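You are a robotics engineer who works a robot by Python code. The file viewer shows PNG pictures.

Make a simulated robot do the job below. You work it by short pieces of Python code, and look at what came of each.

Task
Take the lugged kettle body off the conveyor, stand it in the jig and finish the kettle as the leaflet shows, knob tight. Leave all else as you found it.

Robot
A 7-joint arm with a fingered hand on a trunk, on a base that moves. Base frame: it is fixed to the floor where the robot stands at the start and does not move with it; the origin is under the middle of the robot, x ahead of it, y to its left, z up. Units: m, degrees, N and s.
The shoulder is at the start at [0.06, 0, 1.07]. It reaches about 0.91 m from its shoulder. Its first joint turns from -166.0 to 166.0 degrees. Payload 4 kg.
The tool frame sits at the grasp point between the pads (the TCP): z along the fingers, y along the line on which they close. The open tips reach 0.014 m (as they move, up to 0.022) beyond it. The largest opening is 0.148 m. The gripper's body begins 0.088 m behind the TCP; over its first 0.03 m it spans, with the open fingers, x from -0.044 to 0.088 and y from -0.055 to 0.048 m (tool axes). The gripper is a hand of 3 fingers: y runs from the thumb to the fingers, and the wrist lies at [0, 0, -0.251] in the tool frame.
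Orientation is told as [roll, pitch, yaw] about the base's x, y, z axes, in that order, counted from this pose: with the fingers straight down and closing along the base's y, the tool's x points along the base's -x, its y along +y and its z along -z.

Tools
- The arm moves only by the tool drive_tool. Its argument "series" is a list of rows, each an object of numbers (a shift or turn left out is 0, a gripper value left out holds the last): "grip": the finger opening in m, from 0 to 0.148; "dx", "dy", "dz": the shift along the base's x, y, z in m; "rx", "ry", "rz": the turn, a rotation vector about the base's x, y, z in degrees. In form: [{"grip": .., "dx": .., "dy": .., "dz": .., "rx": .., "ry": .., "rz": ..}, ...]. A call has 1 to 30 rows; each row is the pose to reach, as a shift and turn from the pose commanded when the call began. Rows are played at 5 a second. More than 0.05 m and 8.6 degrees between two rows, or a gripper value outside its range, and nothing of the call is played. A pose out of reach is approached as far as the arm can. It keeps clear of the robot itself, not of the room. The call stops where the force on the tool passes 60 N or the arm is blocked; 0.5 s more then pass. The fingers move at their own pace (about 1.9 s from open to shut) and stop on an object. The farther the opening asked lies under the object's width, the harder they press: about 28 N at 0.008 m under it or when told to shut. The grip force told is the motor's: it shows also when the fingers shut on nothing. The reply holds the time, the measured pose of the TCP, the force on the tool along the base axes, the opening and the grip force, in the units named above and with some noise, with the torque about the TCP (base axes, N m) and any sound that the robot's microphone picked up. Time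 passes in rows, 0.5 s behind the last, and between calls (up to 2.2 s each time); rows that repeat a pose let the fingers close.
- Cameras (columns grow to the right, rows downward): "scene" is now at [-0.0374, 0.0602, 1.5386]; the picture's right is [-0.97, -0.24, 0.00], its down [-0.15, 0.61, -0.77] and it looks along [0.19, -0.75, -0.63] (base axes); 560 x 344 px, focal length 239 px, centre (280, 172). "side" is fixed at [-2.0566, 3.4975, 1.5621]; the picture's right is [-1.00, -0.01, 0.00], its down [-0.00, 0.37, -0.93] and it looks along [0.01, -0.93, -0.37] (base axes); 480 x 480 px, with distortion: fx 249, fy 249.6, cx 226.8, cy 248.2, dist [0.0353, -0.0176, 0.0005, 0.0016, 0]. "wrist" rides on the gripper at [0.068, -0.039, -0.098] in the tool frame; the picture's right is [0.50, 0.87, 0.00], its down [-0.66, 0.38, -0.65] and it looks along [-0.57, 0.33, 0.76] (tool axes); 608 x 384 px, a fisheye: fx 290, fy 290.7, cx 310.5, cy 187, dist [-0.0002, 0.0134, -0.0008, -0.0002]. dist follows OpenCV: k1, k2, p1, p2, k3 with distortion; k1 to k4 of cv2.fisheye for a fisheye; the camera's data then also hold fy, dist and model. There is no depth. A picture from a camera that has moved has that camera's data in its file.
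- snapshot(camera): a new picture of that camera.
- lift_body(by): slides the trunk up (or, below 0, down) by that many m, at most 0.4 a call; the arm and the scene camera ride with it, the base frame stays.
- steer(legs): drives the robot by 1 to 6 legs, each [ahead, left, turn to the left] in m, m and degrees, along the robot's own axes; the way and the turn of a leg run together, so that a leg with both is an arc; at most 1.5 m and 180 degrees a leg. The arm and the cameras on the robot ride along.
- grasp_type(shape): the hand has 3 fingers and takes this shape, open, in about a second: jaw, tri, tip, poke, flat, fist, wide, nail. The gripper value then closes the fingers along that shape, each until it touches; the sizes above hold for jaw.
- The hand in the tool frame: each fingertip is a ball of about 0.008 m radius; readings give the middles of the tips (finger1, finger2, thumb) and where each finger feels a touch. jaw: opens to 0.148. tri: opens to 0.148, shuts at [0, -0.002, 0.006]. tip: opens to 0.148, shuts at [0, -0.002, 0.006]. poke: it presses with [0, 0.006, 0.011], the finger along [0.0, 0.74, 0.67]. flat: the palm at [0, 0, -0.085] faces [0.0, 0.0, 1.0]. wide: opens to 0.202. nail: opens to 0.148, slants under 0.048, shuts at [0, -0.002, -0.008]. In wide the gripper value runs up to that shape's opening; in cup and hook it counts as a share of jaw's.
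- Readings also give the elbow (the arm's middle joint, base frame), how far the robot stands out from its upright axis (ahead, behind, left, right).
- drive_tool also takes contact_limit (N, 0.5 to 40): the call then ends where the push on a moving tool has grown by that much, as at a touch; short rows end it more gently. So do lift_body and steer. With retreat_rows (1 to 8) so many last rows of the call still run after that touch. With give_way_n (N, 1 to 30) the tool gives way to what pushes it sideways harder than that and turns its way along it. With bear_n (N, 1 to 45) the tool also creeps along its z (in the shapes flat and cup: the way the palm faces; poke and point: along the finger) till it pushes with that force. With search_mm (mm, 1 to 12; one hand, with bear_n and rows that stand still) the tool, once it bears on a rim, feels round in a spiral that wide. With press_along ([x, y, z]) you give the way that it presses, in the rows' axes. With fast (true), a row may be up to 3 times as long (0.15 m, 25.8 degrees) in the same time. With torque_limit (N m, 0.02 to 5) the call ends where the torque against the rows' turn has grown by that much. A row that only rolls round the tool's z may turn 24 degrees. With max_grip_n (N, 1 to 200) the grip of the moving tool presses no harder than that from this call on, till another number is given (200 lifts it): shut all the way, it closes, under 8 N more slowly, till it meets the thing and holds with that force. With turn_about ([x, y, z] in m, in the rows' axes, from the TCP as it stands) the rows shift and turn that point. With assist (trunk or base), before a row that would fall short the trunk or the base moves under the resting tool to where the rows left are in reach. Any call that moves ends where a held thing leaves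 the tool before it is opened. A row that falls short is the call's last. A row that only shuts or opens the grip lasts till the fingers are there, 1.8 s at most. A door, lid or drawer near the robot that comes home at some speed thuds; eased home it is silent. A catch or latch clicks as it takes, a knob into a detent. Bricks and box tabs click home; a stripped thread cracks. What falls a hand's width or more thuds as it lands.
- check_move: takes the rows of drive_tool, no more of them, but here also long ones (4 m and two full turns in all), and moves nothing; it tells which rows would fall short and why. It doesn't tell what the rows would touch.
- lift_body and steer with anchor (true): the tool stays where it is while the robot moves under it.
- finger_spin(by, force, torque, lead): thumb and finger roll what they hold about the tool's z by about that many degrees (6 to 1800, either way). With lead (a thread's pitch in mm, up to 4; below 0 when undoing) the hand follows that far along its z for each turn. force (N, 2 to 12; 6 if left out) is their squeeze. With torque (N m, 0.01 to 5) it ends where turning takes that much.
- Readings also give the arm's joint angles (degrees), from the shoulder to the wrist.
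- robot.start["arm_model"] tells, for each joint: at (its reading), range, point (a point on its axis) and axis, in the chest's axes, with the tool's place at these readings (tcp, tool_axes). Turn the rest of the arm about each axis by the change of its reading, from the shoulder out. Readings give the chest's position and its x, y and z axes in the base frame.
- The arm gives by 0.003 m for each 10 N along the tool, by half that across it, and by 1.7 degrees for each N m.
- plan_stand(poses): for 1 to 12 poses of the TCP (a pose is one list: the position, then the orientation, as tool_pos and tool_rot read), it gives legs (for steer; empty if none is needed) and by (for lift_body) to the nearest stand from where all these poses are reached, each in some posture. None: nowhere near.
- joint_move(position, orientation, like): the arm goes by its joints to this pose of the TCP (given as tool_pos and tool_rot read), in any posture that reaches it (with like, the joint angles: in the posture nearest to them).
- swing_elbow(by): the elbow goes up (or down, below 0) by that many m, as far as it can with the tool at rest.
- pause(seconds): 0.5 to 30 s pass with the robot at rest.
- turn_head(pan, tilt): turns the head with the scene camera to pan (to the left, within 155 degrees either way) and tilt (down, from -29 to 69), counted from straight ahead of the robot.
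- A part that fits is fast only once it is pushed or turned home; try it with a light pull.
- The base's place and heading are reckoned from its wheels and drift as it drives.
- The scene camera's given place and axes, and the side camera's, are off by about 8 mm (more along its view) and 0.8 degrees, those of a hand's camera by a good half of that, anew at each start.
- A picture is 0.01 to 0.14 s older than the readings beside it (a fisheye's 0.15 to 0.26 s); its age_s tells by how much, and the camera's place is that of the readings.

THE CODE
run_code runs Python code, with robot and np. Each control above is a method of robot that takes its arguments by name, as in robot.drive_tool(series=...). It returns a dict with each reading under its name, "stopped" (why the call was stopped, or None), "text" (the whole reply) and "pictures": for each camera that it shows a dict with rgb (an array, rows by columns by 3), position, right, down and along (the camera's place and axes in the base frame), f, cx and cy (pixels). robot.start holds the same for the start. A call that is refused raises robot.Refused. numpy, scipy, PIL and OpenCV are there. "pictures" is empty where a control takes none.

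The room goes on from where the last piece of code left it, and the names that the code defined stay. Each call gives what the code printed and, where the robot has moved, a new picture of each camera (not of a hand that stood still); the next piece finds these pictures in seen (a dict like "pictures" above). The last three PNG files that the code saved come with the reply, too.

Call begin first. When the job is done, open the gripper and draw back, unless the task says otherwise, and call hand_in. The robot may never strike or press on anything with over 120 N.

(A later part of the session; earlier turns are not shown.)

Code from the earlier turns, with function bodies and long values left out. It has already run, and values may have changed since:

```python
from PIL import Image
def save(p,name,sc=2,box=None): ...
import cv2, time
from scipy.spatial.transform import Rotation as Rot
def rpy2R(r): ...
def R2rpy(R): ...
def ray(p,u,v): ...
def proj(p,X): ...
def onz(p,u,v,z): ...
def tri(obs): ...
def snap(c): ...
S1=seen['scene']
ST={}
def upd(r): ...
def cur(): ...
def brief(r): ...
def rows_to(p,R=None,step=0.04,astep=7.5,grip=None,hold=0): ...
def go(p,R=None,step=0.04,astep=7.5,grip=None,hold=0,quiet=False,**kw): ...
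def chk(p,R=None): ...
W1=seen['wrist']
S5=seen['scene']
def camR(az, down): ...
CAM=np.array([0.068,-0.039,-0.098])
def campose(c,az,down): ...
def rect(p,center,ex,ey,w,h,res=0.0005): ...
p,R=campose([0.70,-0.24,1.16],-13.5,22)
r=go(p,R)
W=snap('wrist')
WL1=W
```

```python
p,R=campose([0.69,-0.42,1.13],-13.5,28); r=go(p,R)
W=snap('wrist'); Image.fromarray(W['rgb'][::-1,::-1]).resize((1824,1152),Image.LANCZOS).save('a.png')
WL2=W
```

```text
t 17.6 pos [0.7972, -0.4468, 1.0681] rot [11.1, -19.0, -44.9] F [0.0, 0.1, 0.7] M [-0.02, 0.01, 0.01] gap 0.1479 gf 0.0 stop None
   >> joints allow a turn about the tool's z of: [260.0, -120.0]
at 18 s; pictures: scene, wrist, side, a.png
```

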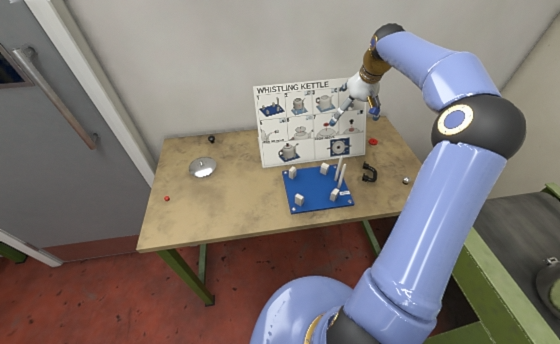

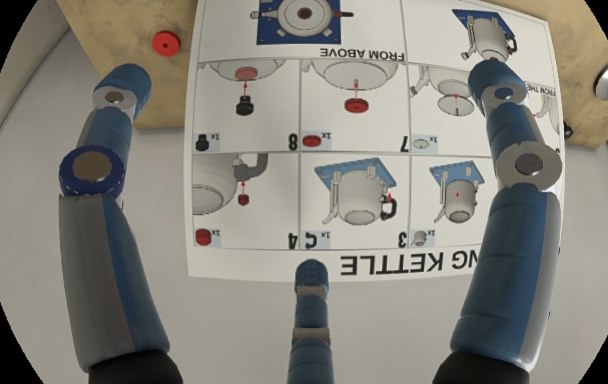

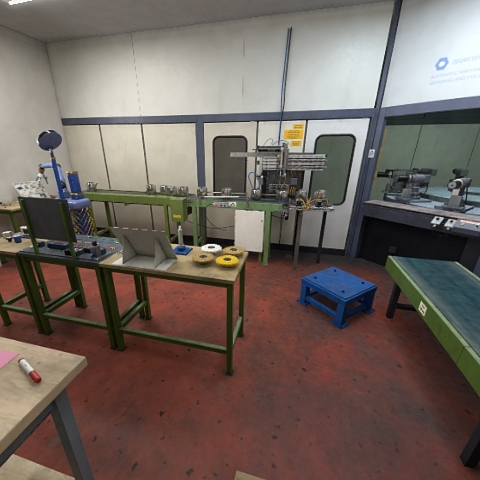

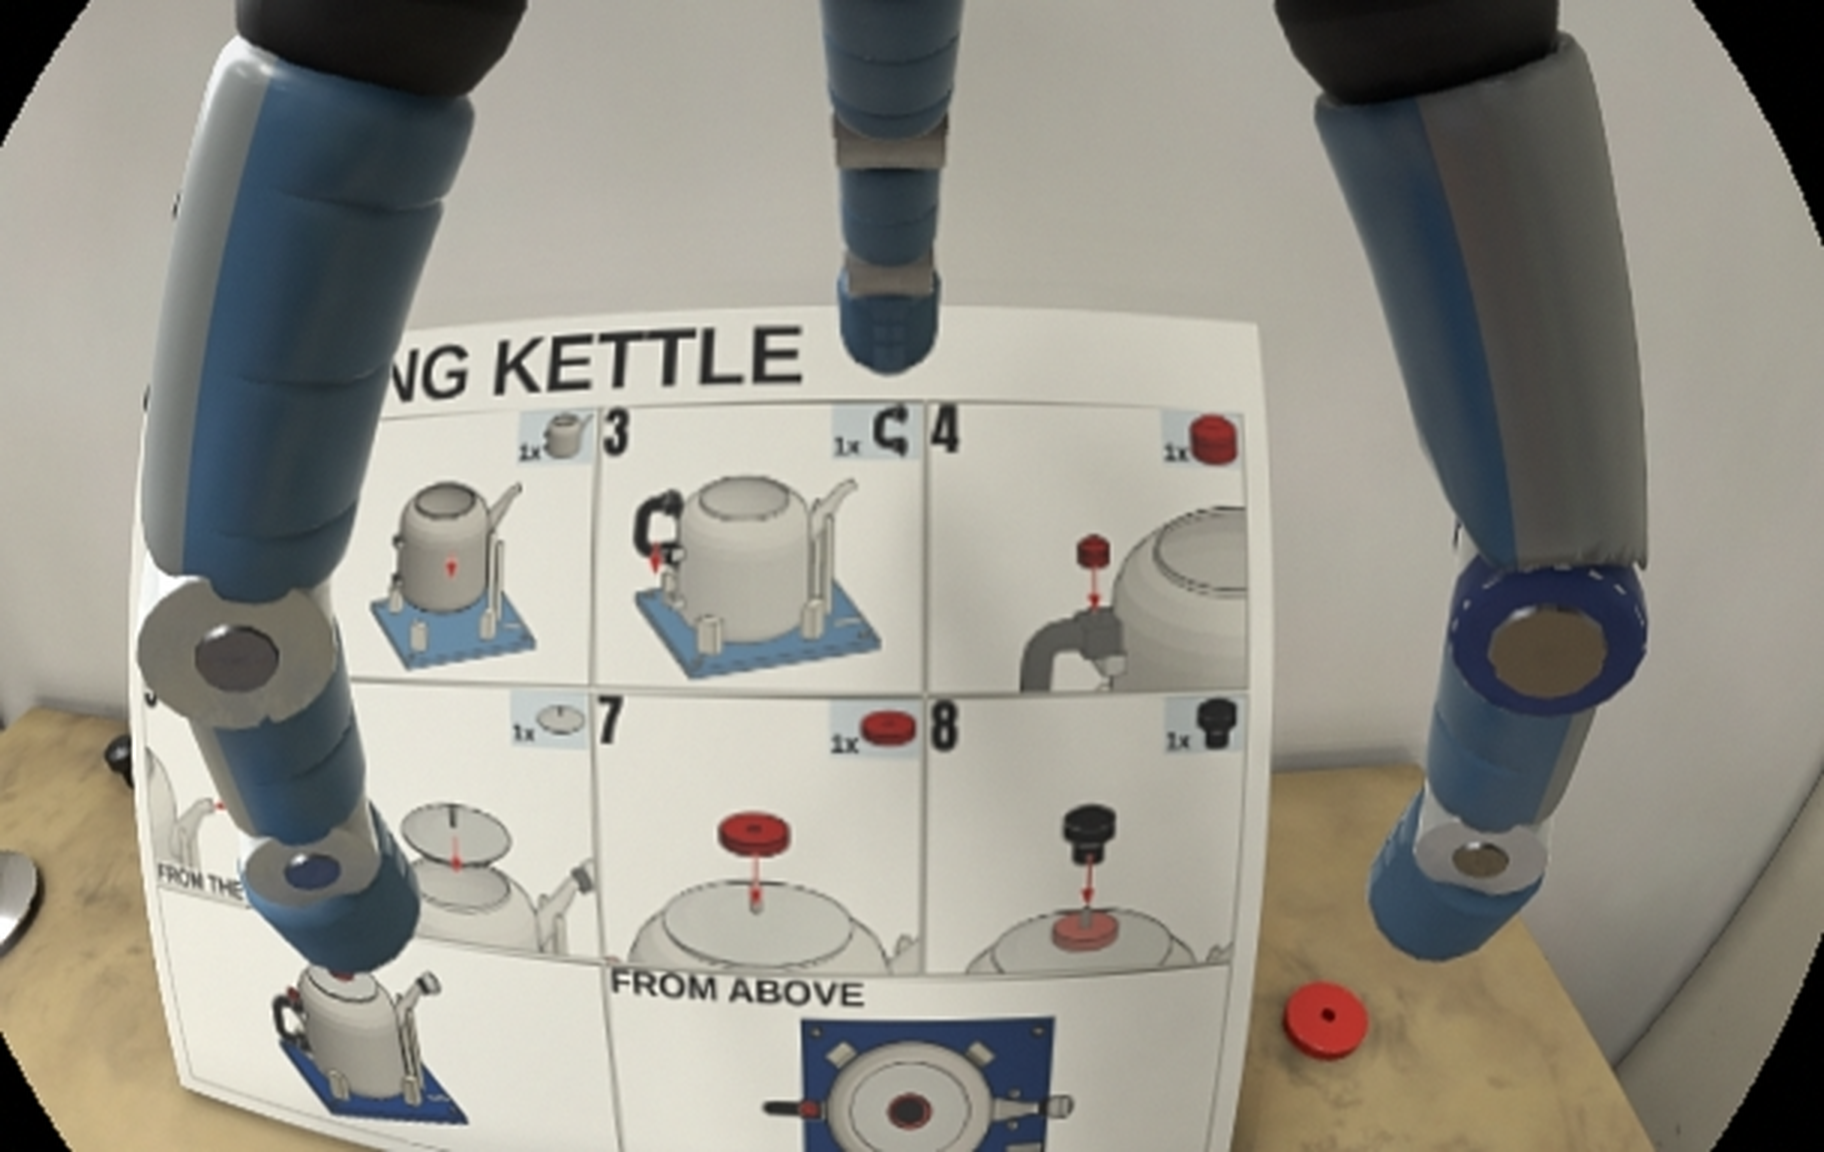

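```python
def fl(u,v,sc): return (607.5-u/sc,383.5-v/sc)
P=[]
for a,b in [((945,438),(598,406)),((944,637),(592,686)),((941,836),(603,964)),((1051,724),(755,829)),((832,553),(451,568)),((1124,902),(908,1110))]:
    X,e=tri([(WL1,*fl(*a,2.5)),(WL2,*fl(*b,3))]);print(X,e);P.append(X)
P=np.array(P);Lc=P.mean(0);u_,s_,vt=np.linalg.svd(P-Lc);Ln=vt[2]*np.sign(vt[2][2]);print(Lc,Ln,s_)
Lx=np.cross([0,0,1],Ln);Lx/=np.linalg.norm(Lx);Ly=np.cross(Lx,Ln);print(Lx,Ly)
```

```text
[ 0.9583 -0.3907  1.0641] [1.7, 2.0]
[ 0.9223 -0.3809  0.987 ] [2.5, 2.9]
[ 0.8778 -0.3709  0.9097] [2.9, 3.4]
[ 0.89   -0.4261  0.9503] [2.6, 3.2]
[ 0.9476 -0.3368  1.0207] [2.9, 3.1]
[ 0.8321 -0.4607  0.867 ] [2.6, 3.2]
[ 0.9047 -0.3943  0.9665] [-0.8551  0.2017  0.4777] [0.2044 0.0718 0.0037]
[-0.2296 -0.9733  0.    ] [-0.4649  0.1097 -0.8785]
at 18 s; pictures: none, as the robot has not moved
```

```python
TIPS=np.array([[0.071,0.041,0.006],[-0.071,0.041,0.006],[0,-0.082,0.006]])
VIEWS=[WL1,WL2]
def lview(du,dv,dist,down=5):
    tgt=Lc+du*Lx+dv*Ly; p,R=campose(tgt+dist*Ln,-13.5,down)
    cl=((p+TIPS@R.T-Lc)@Ln).min()-0.008
    print(p,R2rpy(R),'clear',cl, 'minz',(p+TIPS@R.T)[:,2].min())
    return p,R,tgt,cl
p,R,tgt,cl=lview(0.08,-0.06,0.19,0);chk(p,R)
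p,R,tgt,cl=lview(0.08,-0.06,0.21,10);chk(p,R)
```

```text
[ 0.8736 -0.47    1.105 ] [ 30.01   -40.9012 -54.9516] clear 0.04610688442029367 minz 1.0701225517283173
every row is in reach
fingertips at the last pose, as now bent (base frame): [[0.868, -0.396, 1.069], [0.93, -0.484, 1.162], [0.835, -0.534, 1.069]]
[ 0.8538 -0.4654  1.0929] [ 22.1208 -33.1229 -50.1867] clear 0.0448293383517784 minz 1.0623781638377792
every row is in reach
fingertips at the last pose, as now bent (base frame): [[0.843, -0.39, 1.062], [0.919, -0.481, 1.139], [0.809, -0.528, 1.061]]
at 18 s; pictures: scene, wrist, side
```

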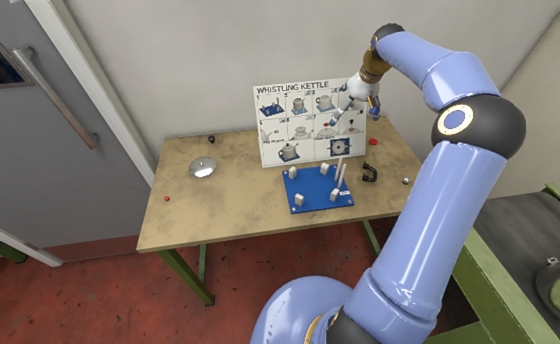

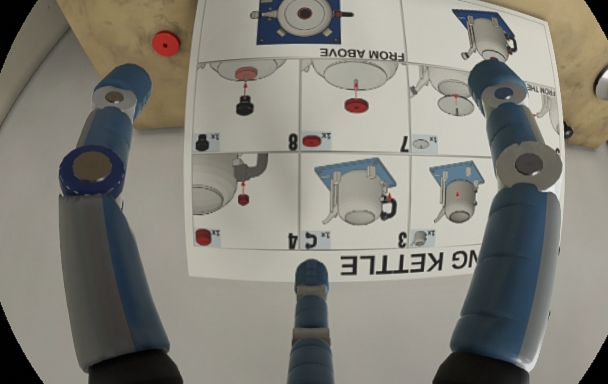

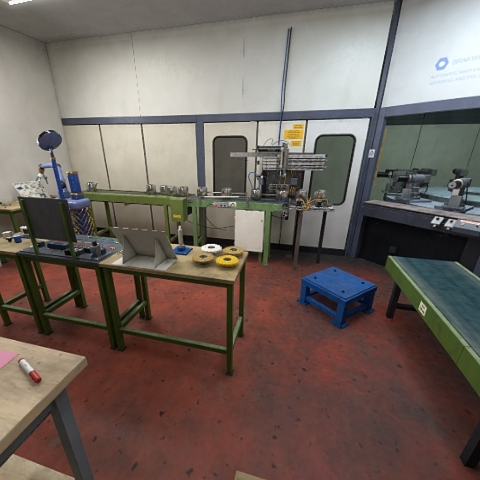

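```python
def wsnap(settle=0.6):
    r=upd(robot.pause(seconds=settle))
    rr=robot.snapshot(camera='wrist'); W=dict(rr['pictures']['wrist'])
    W['tp']=np.array(r['tool_pos']);W['tR']=rpy2R(r['tool_rot']);W['base']=r['robot x, y, heading']
    return W
LV=[]
for i,(du,dv) in enumerate([(0.08,-0.06),(-0.1,-0.05),(-0.1,0.0)]):
    p,R,tgt,cl=lview(du,dv,0.185,3)
    assert cl>0.03
    go(p,R); W=wsnap(); LV.append(W)
    Image.fromarray(rect(W,tgt+0.01*Ly,Lx,Ly,0.26,0.17,0.0002)).save('abc'[i]+'.png')
```

```text
[ 0.8775 -0.4709  1.0961] [ 27.4683 -38.6243 -53.3254] clear 0.034258033944967695 minz 1.0623952113344393
t 19.3 pos [0.8783, -0.4707, 1.094] rot [27.4, -38.3, -53.3] F [0.2, -1.0, -0.2] M [0.0, -0.02, 0.0] gap 0.1479 gf 0.0 stop None
   >> joints allow a turn about the tool's z of: [280.0, -120.0]
[ 0.9142 -0.2947  1.0873] [ 27.4683 -38.6243 -53.3254] clear 0.034258033944967646 minz 1.0536097397468667
t 21.4 pos [0.9129, -0.2946, 1.0885] rot [27.5, -38.4, -53.4] F [0.1, 0.0, 0.3] M [0.03, 0.0, 0.01] gap 0.1479 gf 0.1 stop None
   >> joints allow a turn about the tool's z of: [280.0, -150.0]
[ 0.8909 -0.2892  1.0434] [ 27.4683 -38.6243 -53.3254] clear 0.03425803394496767 minz 1.0096823818090037
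t 22.8 pos [0.8909, -0.2887, 1.044] rot [27.4, -39.1, -53.4] F [0.2, 0.1, 0.7] M [0.0, 0.02, 0.01] gap 0.1479 gf 0.1 stop None
   >> joints allow a turn about the tool's z of: [290.0, -160.0]
at 23 s; pictures: scene, wrist, side, a.png, b.png, c.png
```

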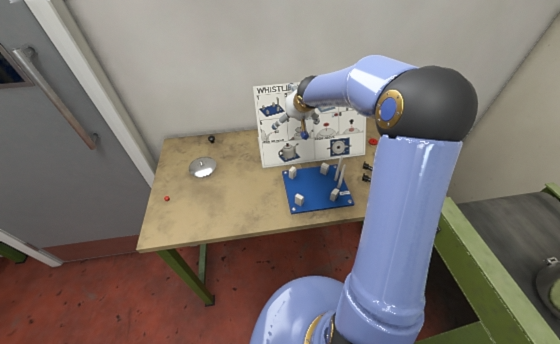

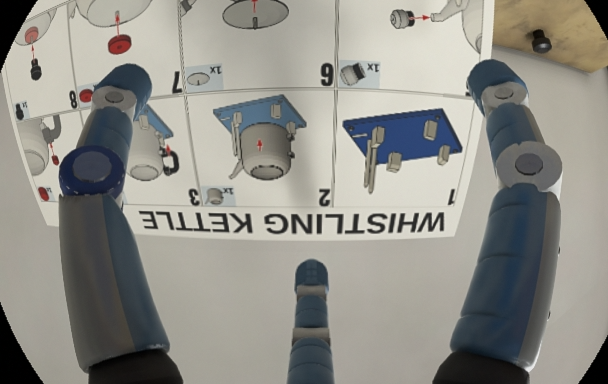

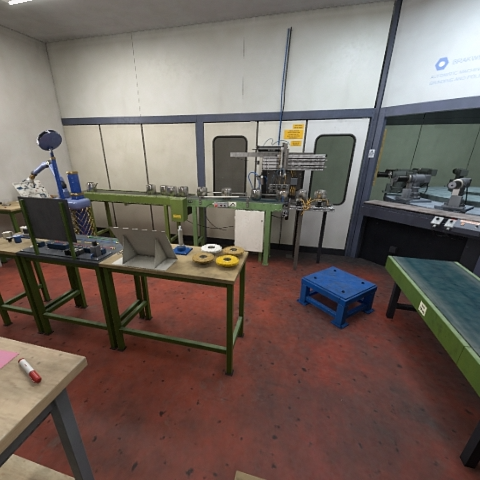

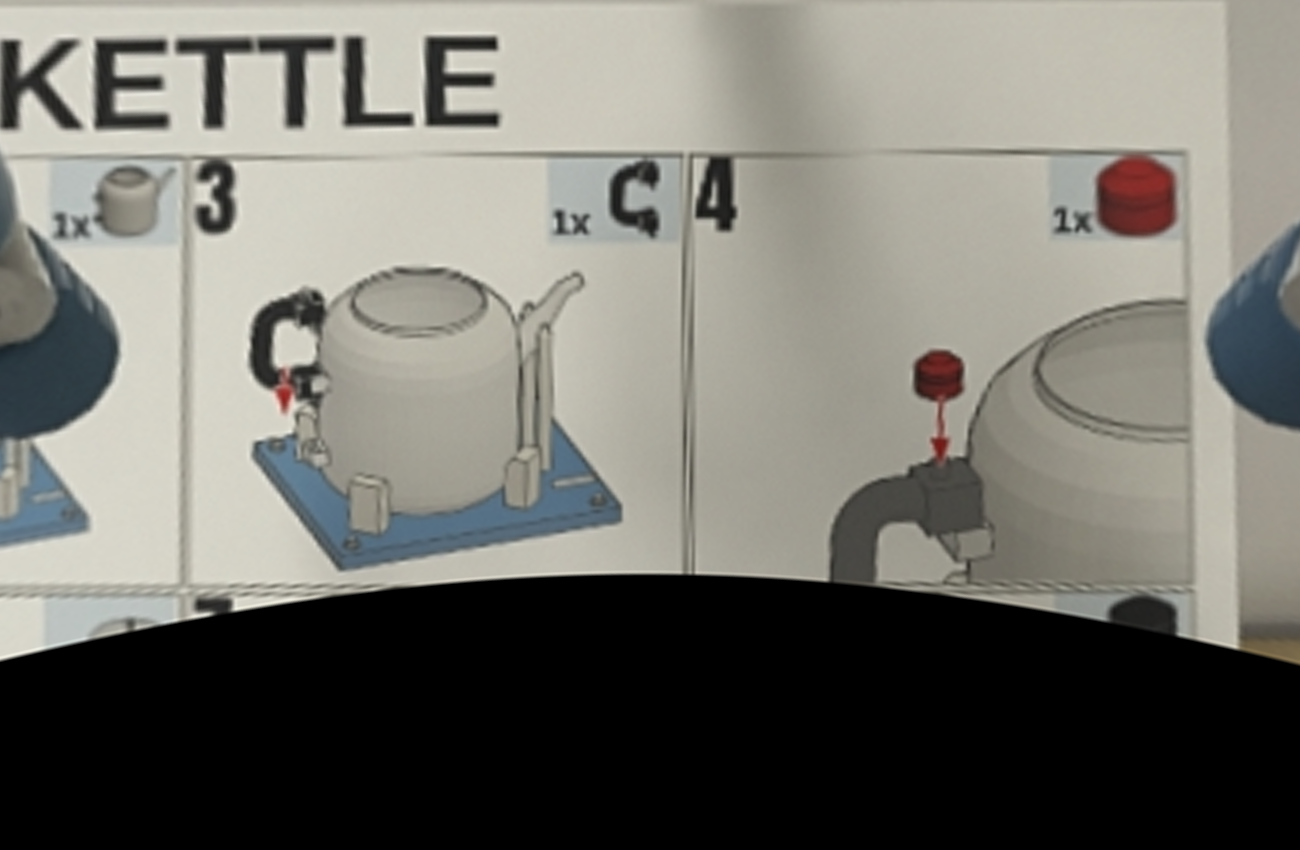

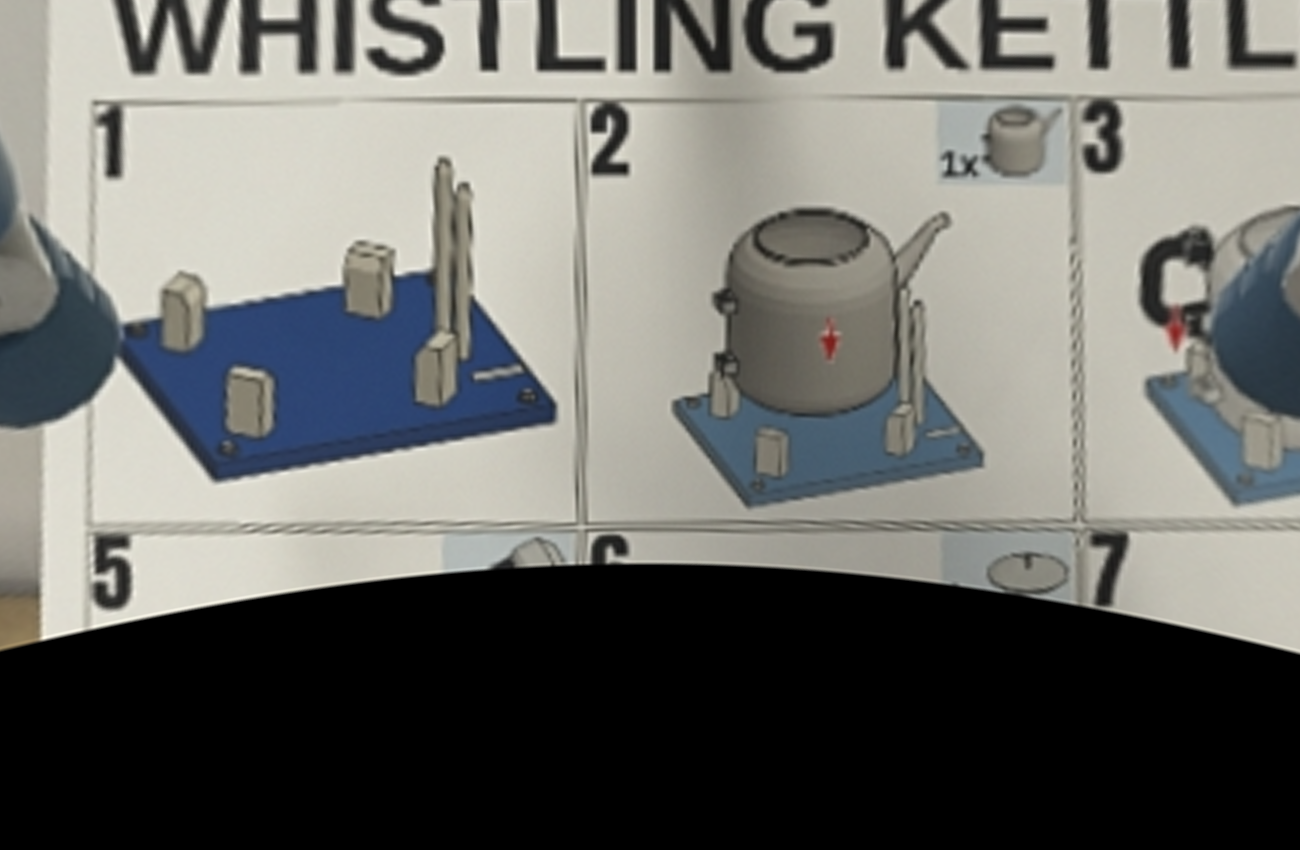

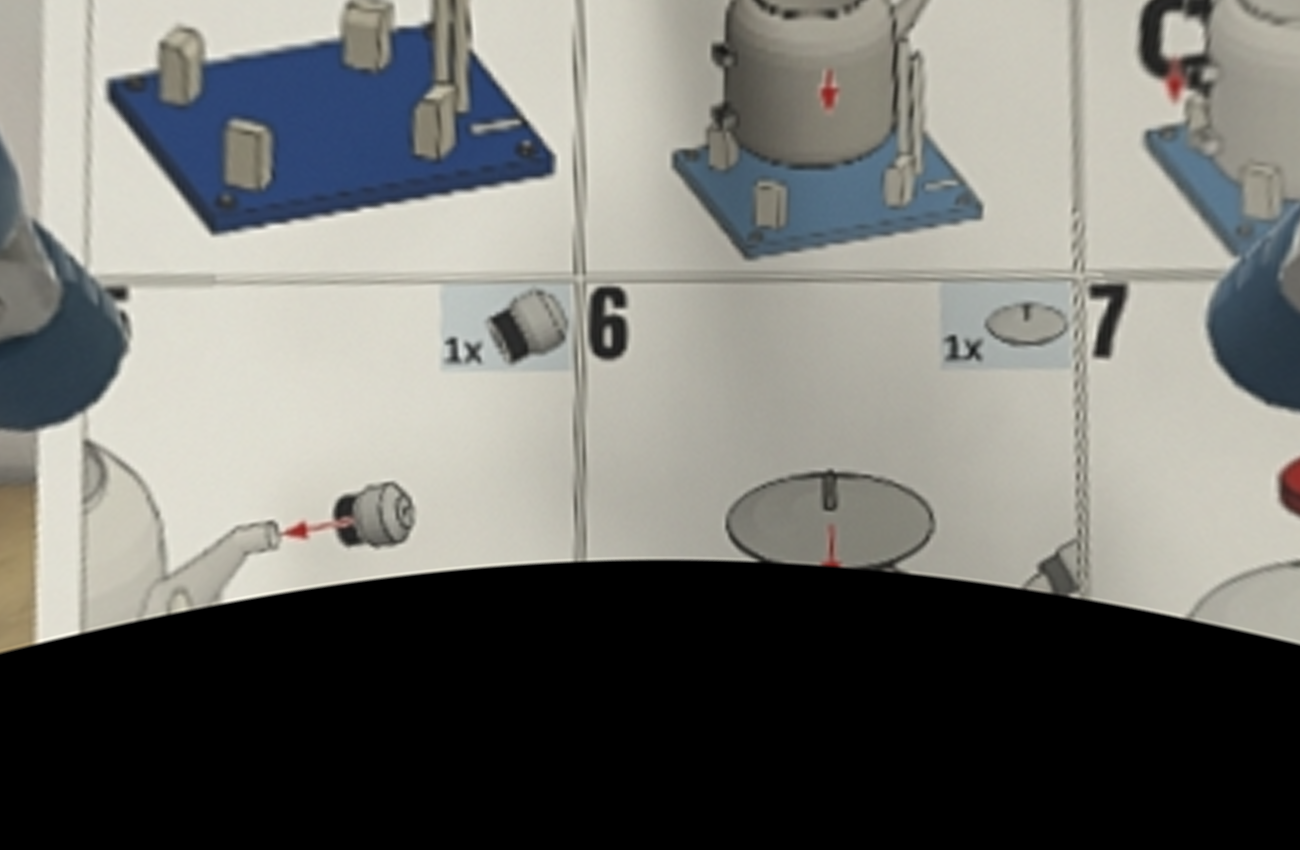

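```python
CV=[]
go([0.80,-0.27,1.12],camR(-13.5,20),quiet=True)
for c,az,dn in [([0.68,-0.24,1.13],-13.5,42),([0.64,-0.38,1.16],-13.5,50),([0.60,-0.42,1.15],25,60),([0.66,-0.18,1.15],-55,58),([0.70,-0.22,1.17],-95,68)]:
    p,R=campose(c,az,dn); print(p,R2rpy(R),(p+TIPS@R.T)[:,2].min())
    r=go(p,R,quiet=True); W=wsnap(); CV.append(W); print(W['tp'],ST['joint angles'])
Image.fromarray(rect(CV[0],Lc+0.08*Ly-0.08*Lx,Lx,Ly,0.26,0.17,0.0002)).save('a.png')
Image.fromarray(rect(CV[1],Lc+0.08*Ly+0.06*Lx,Lx,Ly,0.26,0.17,0.0002)).save('b.png')
Image.fromarray(np.vstack([np.hstack([CV[0]['rgb'],CV[1]['rgb']]),np.hstack([CV[2]['rgb'],CV[3]['rgb']])])).save('c.png')
```

```text
[ 0.7674 -0.2613  1.0425] [  3.5522  -6.1717 -43.7167] 1.0314068033642627
[ 0.7679 -0.2622  1.0418] [36.2, 31.4, 47.6, 84.1, -25.4, 68.2, -46.2]
[ 0.7147 -0.3982  1.0608] [ -0.4645   0.7509 -43.5264] 1.0535422781392956
[ 0.7133 -0.3985  1.0596] [44.6, 37.7, 43.4, 68.8, -24.9, 83.2, -64.5]
[ 0.6531 -0.3956  1.039 ] [-5.5174  9.3948 -5.4747] 1.0175918239366104
[ 0.6525 -0.3945  1.0399] [50.7, 35.1, 49.9, 80.8, -33.6, 85.2, -97.1]
[ 0.6955 -0.2312  1.0411] [ -4.4941   7.6697 -85.3229] 1.0224836755228524
[ 0.6963 -0.2319  1.0405] [34.4, 26.5, 39.5, 88.1, -10.7, 77.8, -12.7]
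[ 0.696  -0.2623  1.0519] [  -9.7338   16.2593 -126.4129] 1.0196942169163363
[ 0.6968 -0.2621  1.053 ] [39.6, 25.4, 32.4, 87.3, 4.8, 76.3, 11.1]
at 35 s; pictures: scene, wrist, side, a.png, b.png, c.png
```

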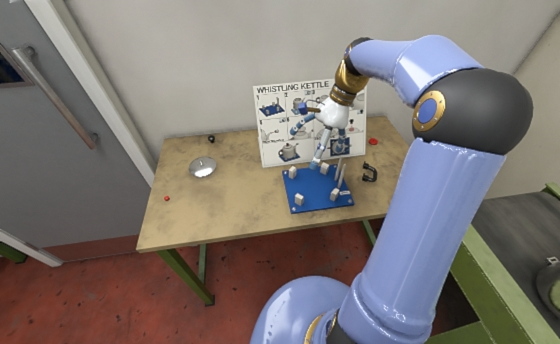

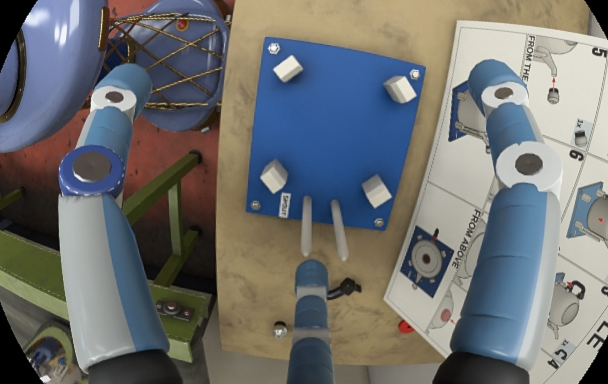

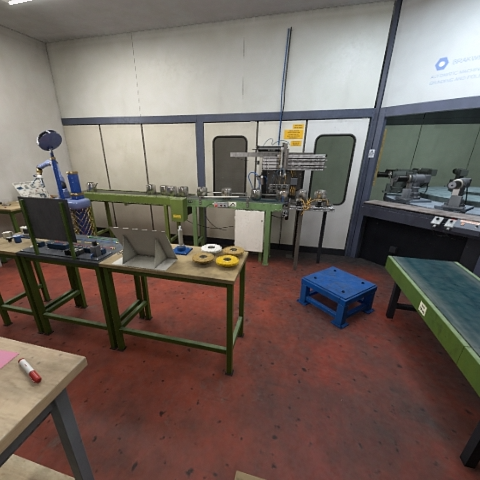

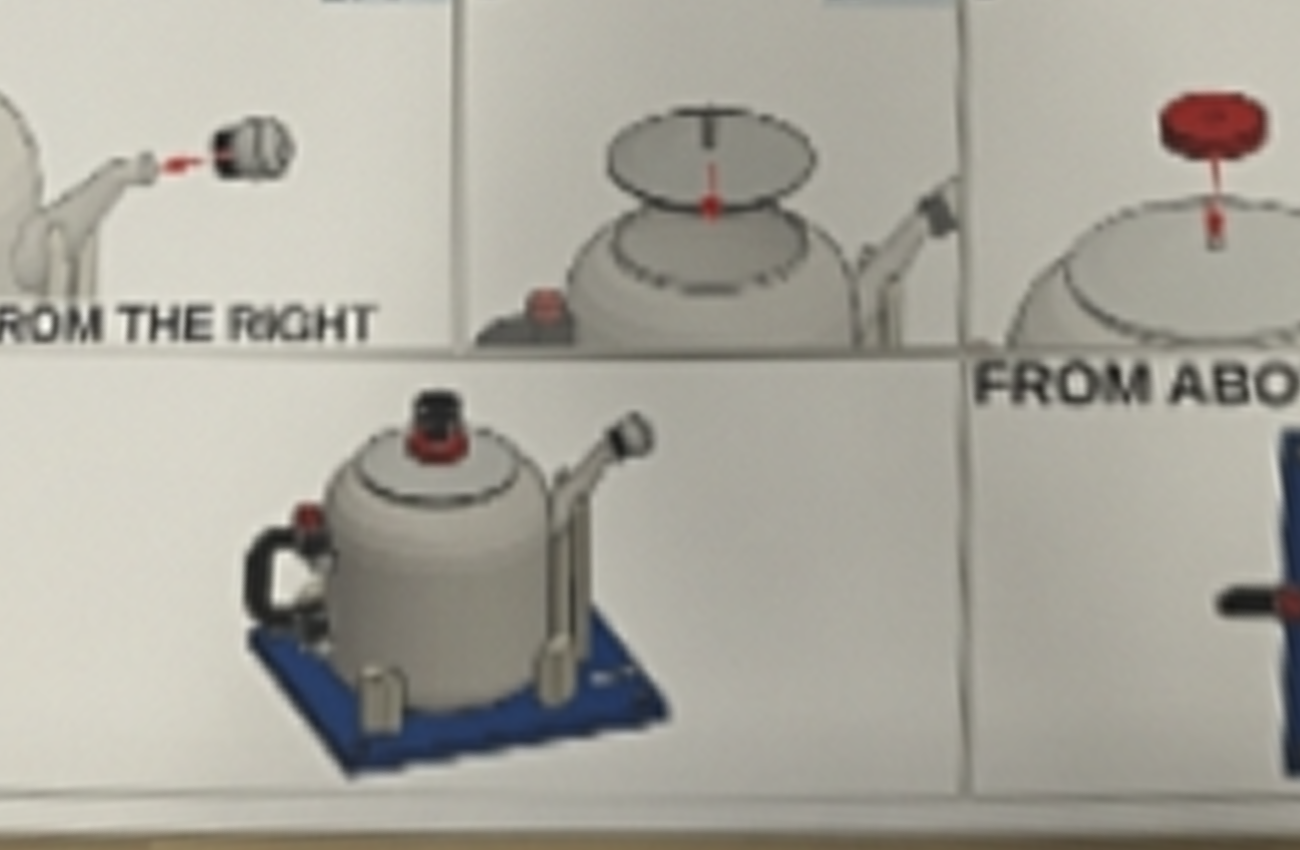

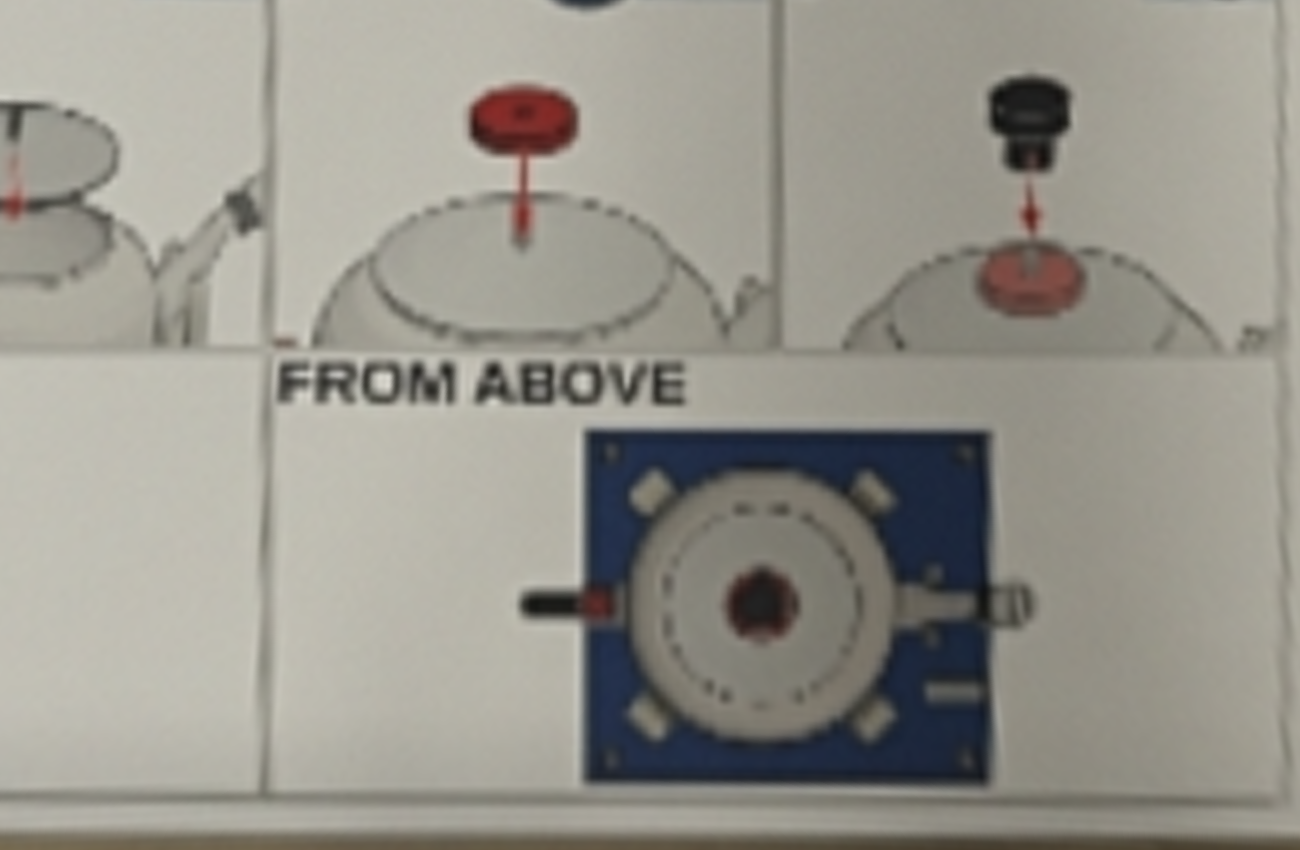

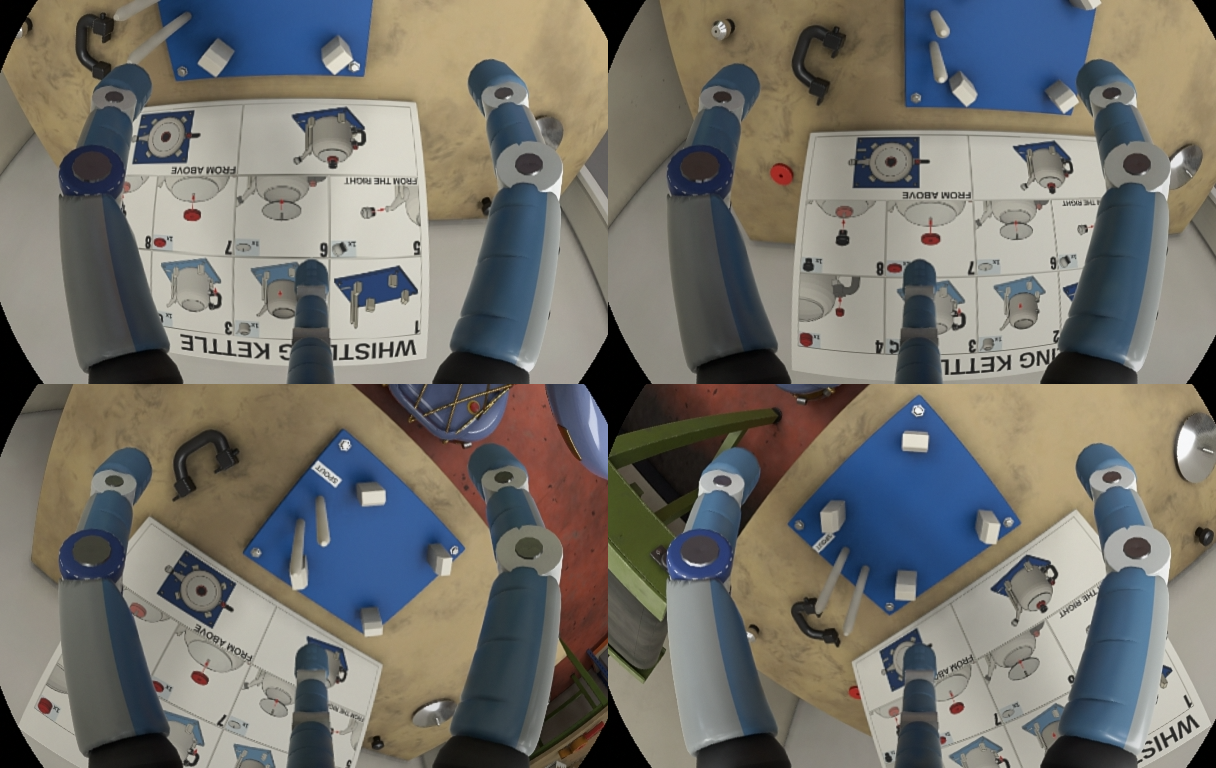

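```python
from scipy.optimize import least_squares
from scipy.sparse import lil_matrix
# finger mask
mask=np.full((384,608),255,np.uint8)
for poly in [[(105,58),(156,58),(156,100),(135,150),(135,210),(188,384),(50,384),(52,160),(85,95)],[(462,55),(510,52),(570,150),(570,250),(550,384),(425,384),(490,200),(490,150),(462,95)],[(290,254),(334,254),(340,384),(280,384)]]:
    cv2.fillPoly(mask,[np.array(poly)],0)
yy,xx=np.mgrid[:384,:608]; mask[np.hypot(xx-310.5,yy-187)>310]=0
def rectm(p,center,ex,ey,w,h,res):
    q=dict(p);q['rgb']=np.repeat(mask[...,None],3,2)
    return rect(p,center,ex,ey,w,h,res),cv2.erode((rect(q,center,ex,ey,w,h,res)[...,0]>250).astype('uint8'),np.ones((3,3)))
A=np.array([np.cos(np.radians(-13.3)),np.sin(np.radians(-13.3)),0]);Lf=np.array([-A[1],A[0],0]);Z=np.array([0,0,1.])
def tracks(views,center,ex,ey,w,h,res,valid=None,win=14,sr=14,nmax=120,thr=0.85):
    ims=[rectm(v,center,ex,ey,w,h,res) for v in views]
    gs=[cv2.cvtColor(i[0],cv2.COLOR_RGB2GRAY).astype('float32') for i in ims]
    gs=[cv2.GaussianBlur(g,(0,0),1.0)-cv2.GaussianBlur(g,(0,0),8) for g in gs]
    ms=[cv2.erode(i[1],np.ones((2*win+5,2*win+5)),borderValue=0) for i in ims]
    out=[];taken=np.ones_like(ms[0])
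    if valid is not None: taken=taken*valid
    for k in range(len(views)):
        pts=cv2.goodFeaturesToTrack(gs[k],nmax,0.01,12,mask=ms[k]*taken,blockSize=9)
        if pts is None: continue
        for (x,y) in pts[:,0].astype(int):
            if min(x,y)<win+sr or x>=gs[k].shape[1]-win-sr or y>=gs[k].shape[0]-win-sr: continue
            T=gs[k][y-win:y+win+1,x-win:x+win+1];ob=[(k,x,y)]
            for j in range(len(views)):
                if j==k: continue
                c=cv2.matchTemplate(gs[j][y-win-sr:y+win+sr+1,x-win-sr:x+win+sr+1],T,cv2.TM_CCOEFF_NORMED)
                iy,ix=np.unravel_index(c.argmax(),c.shape)
                if c.max()<thr or min(ix,iy)==0 or max(ix,iy)==2*sr or not ms[j][y+iy-sr,x+ix-sr]: continue
                sx=0.5*(c[iy,ix-1]-c[iy,ix+1])/(c[iy,ix-1]-2*c[iy,ix]+c[iy,ix+1]);sy=0.5*(c[iy-1,ix]-c[iy+1,ix])/(c[iy-1,ix]-2*c[iy,ix]+c[iy+1,ix])
                ob.append((j,x+ix-sr+sx,y+iy-sr+sy))
            if len(ob)>=3:
                cv2.circle(taken,(int(x),int(y)),12,0,-1)
                tr=[]
                for j,a,b in ob:
                    X=np.array(center)+(a*res-w/2)*np.array(ex)+(b*res-h/2)*np.array(ey)
                    tr.append((j,*proj(views[j],X)[0]))
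                out.append(tr)
    return out,ims
VV=LV+CV
T1,ims=tracks(VV,Lc,Lx,Ly,0.42,0.32,0.0008)
Tc=np.array([0.74,-0.35,0.82])
T2,ims2=tracks(VV,Tc-0.02*A,-Lf,-A,0.9,0.26,0.001,thr=0.8)
print(len(T1),len(T2),sum(map(len,T1)),sum(map(len,T2)))
Image.fromarray(np.vstack([i[0] for i in ims2[3:]])).save('a.png')
for v in VV[:3]:
    print(v['tR'].T@(v['position']-v['tp']), v['tR'].T@v['right'],v['tR'].T@v['along'])
```

```text
215 45 772 140
[ 0.0685 -0.0405 -0.0993] [0.5003 0.8659 0.0004] [-0.567   0.3272  0.7559]
[ 0.0676 -0.0395 -0.0968] [0.4991 0.8665 0.0006] [-0.5667  0.3259  0.7568]
[ 0.068  -0.0401 -0.0969] [0.5006 0.8657 0.0001] [-0.566   0.3273  0.7566]
at 35 s; pictures: a.png
```

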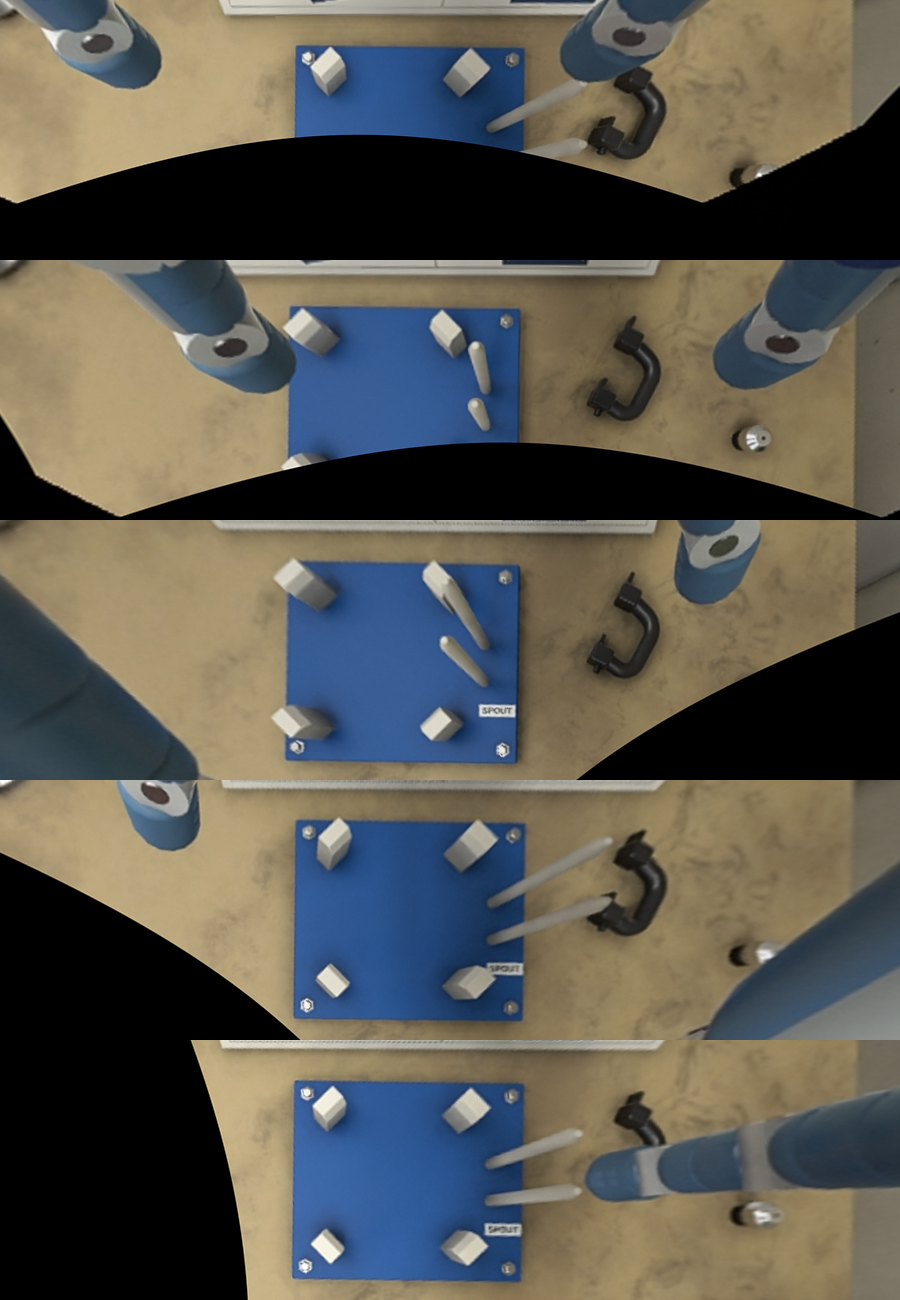

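```python
for i in range(4):
    r=robot.pause(seconds=0.5); rr=robot.snapshot(camera='wrist'); W=rr['pictures']['wrist']
    print(r['tool_pos'],r['tool_rot'],r['chest position'],'|',rr.get('tool_pos'),W['position'],W['along'])
print(rr['text'])
```

```text
[0.6968, -0.2621, 1.053] [-9.3, 16.3, -126.5] [0.2118, -0.0921, 1.0682] | None [ 0.6987 -0.2192  1.1694] [-0.0277 -0.3746 -0.9268]
[0.6968, -0.2621, 1.053] [-9.3, 16.3, -126.5] [0.2118, -0.0921, 1.0682] | None [ 0.6987 -0.2192  1.1694] [-0.0277 -0.3746 -0.9268]
[0.6968, -0.2621, 1.053] [-9.3, 16.3, -126.5] [0.2118, -0.0921, 1.0682] | None [ 0.6987 -0.2192  1.1694] [-0.0277 -0.3746 -0.9268]
[0.6968, -0.2621, 1.053] [-9.3, 16.3, -126.5] [0.2118, -0.0921, 1.0682] | None [ 0.6987 -0.2192  1.1694] [-0.0277 -0.3746 -0.9268]
taken
at 38 s; pictures: scene, wrist, side
```

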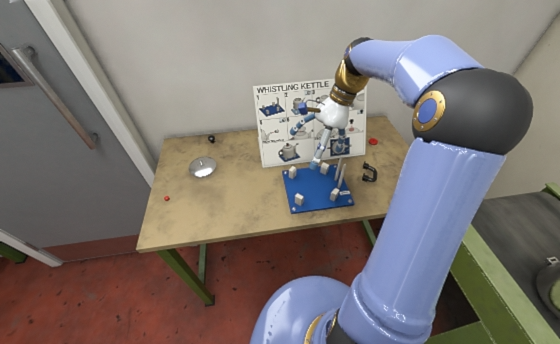

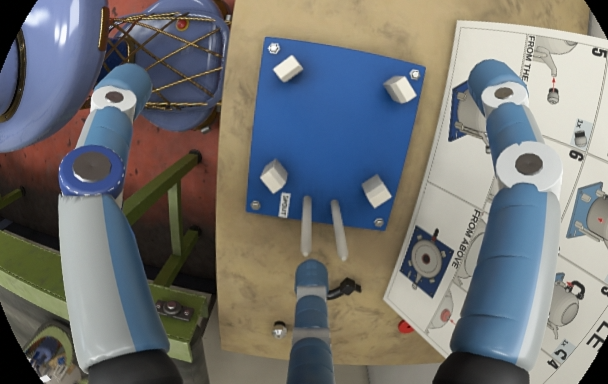

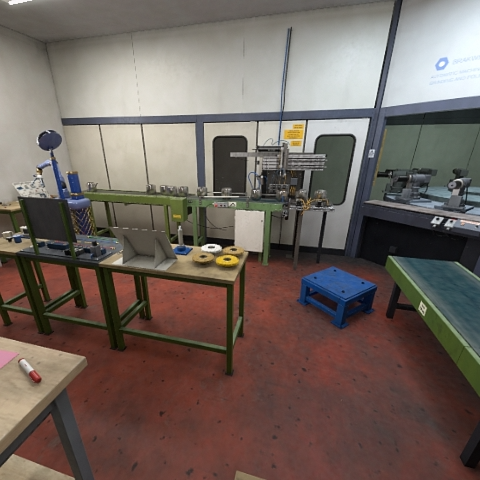

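```python
def corr(p,x):
    M=np.stack([p['right'],p['down'],p['along']],1)
    q=dict(p);q['position']=np.array(p['position'])+M@x[:3]
    M2=M@Rot.from_rotvec(x[3:6]).as_matrix()
    q['right'],q['down'],q['along']=M2.T
    return q
def raycam(p,u,v):
    q=dict(p);q.update(position=np.zeros(3),right=np.eye(3)[0],down=np.eye(3)[1],along=np.eye(3)[2]);return ray(q,u,v)[1]
def BA(views,T,perview=False,x0=None,sp=0.0007,sr=0.0015):
    ti=np.array([i for i,t in enumerate(T) for o in t]);vi=np.array([o[0] for t in T for o in t])
    dc=np.array([raycam(views[0],o[1],o[2]) for t in T for o in t]);n=len(T)
    def res(x,full=False):
        vs=[corr(v,x[:6]+(x[6+6*k:12+6*k] if perview else 0)) for k,v in enumerate(views)]
        O=np.array([v['position'] for v in vs])[vi];M=np.array([np.stack([v['right'],v['down'],v['along']],1) for v in vs])[vi]
        d=np.einsum('nij,nj->ni',M,dc);Pm=np.eye(3)-d[:,:,None]*d[:,None,:]
        Am=np.zeros((n,3,3));b=np.zeros((n,3));np.add.at(Am,ti,Pm);np.add.at(b,ti,np.einsum('nij,nj->ni',Pm,O))
        X=np.linalg.solve(Am,b[...,None])[...,0];e=X[ti]-O;e/=np.linalg.norm(e,axis=1)[:,None]
        rr=(e-d)*290
        if full: return X,np.linalg.norm(rr,axis=1)
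        pr=[x[:3]/0.005*0.3,x[3:6]/0.01*0.3]
        if perview: pr.append((x[6:].reshape(-1,6)/np.array([sp]*3+[sr]*3)).ravel()*0.3)
        return np.concatenate([rr.ravel()]+pr)
    x=np.zeros(6+(6*len(views) if perview else 0))
    so=least_squares(res,x,loss='cauchy',f_scale=0.4,x_scale=0.001)
    X,e=res(so.x,True)
    return so.x,X,e
x,X,e=BA(VV,T1+T2);print(x[:3],np.degrees(x[3:6]),np.median(e),np.percentile(e,90))
x2,X2,e=BA(VV,T1+T2,True);print(x2[:3],np.degrees(x2[3:6]),np.median(e),np.percentile(e,90));print(x2[6:].reshape(-1,6)*[1e3,1e3,1e3,57.3,57.3,57.3])
print(np.round(np.sort(X[len(T1):,2]),4))
```

```text
[ 0.0033 -0.0016  0.0072] [-0.0668 -0.7341  0.3096] 0.5669248779401159 1.263140706231074
[0.0021 0.0006 0.0064] [-0.0048 -0.616   0.371 ] 0.10193131026512461 0.28920755779676716
[[-0.4368  0.2648  0.7713 -0.0382 -0.0131  0.0458]
 [-0.0869  0.2432 -0.4125  0.0187 -0.0353  0.0175]
 [ 0.094  -0.2824 -0.2787  0.0092 -0.0323 -0.0075]
 [-1.7404  1.0325 -0.4533  0.0682 -0.0199  0.0442]
 [ 0.2279 -0.1376  0.9087 -0.0063  0.0089  0.0237]
 [ 0.2983 -0.1389  0.5044  0.0607  0.035  -0.1665]
 [-0.1479 -0.6621 -0.1511 -0.0698  0.0034 -0.0392]
 [ 0.6454  0.0444 -0.1379 -0.0371  0.0497 -0.0152]]
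[0.8142 0.8146 0.8147 0.819  0.8198 0.8224 0.823  0.8239 0.8243 0.8255
 0.8261 0.8264 0.8266 0.8279 0.828  0.828  0.8282 0.8282 0.8282 0.8289
 0.8313 0.8314 0.8317 0.8328 0.8358 0.8378 0.8389 0.8399 0.8407 0.848
 0.8505 0.8545 0.8638 0.8654 0.8678 0.8694 0.8721 0.8726 0.8728 0.8729
 0.8734 0.8734 0.874  0.875  0.8753]
at 38 s; pictures: none, as the robot has not moved
```

```python
XC=x2[:6].copy()
RC0=np.array([[0.5,0.8660,0.0],[-0.6545,0.3779,-0.6548],[-0.5671,0.3274,0.7558]]).T
def C(p): return corr(p,XC)
HV=[]
go([0.68,-0.45,1.08],[0,0,-90],quiet=True)
for p,rp in [([0.66,-0.55,0.93],[0,0,-90]),([0.69,-0.56,0.92],[0,0,-20]),([0.68,-0.54,0.92],[0,0,40]),([0.72,-0.56,0.92],[0,0,-160])]:
    if rp[2]==-160: go([0.68,-0.55,0.93],[0,0,-60],quiet=True)
    r=go(p,rp,quiet=True); W=wsnap(); HV.append(W); print(W['tp'],ST['tool_rot'],ST['joint angles'])
Image.fromarray(np.vstack([np.hstack([HV[0]['rgb'],HV[1]['rgb']]),np.hstack([HV[2]['rgb'],HV[3]['rgb']])])).save('a.png')
Hc=np.array([0.675,-0.52,0.828])
Image.fromarray(np.vstack([np.hstack([rect(C(HV[i+j]),Hc,-Lf,-A,0.14,0.14,0.0002) for j in (0,1)]) for i in (0,2)])).save('b.png')
```

```text
[ 0.6598 -0.5514  0.9293] [0.1, 0.0, -89.8] [49.6, 51.5, 28.2, 62.7, -22.9, 70.8, -36.9]
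[ 0.6882 -0.5587  0.9204] [0.2, -0.1, -20.1] [50.2, 60.4, 40.2, 51.9, -34.9, 77.4, -102.3]
[ 0.6802 -0.5403  0.9199] [-0.2, 0.1, 39.8] [56.2, 60.0, 51.0, 61.0, -44.0, 76.4, -155.2]
[ 0.7183 -0.5609  0.9193] [0.0, -0.1, -159.5] [36.3, 62.4, 13.3, 39.1, -12.0, 79.3, 28.2]
at 54 s; pictures: scene, wrist, side, a.png, b.png
```

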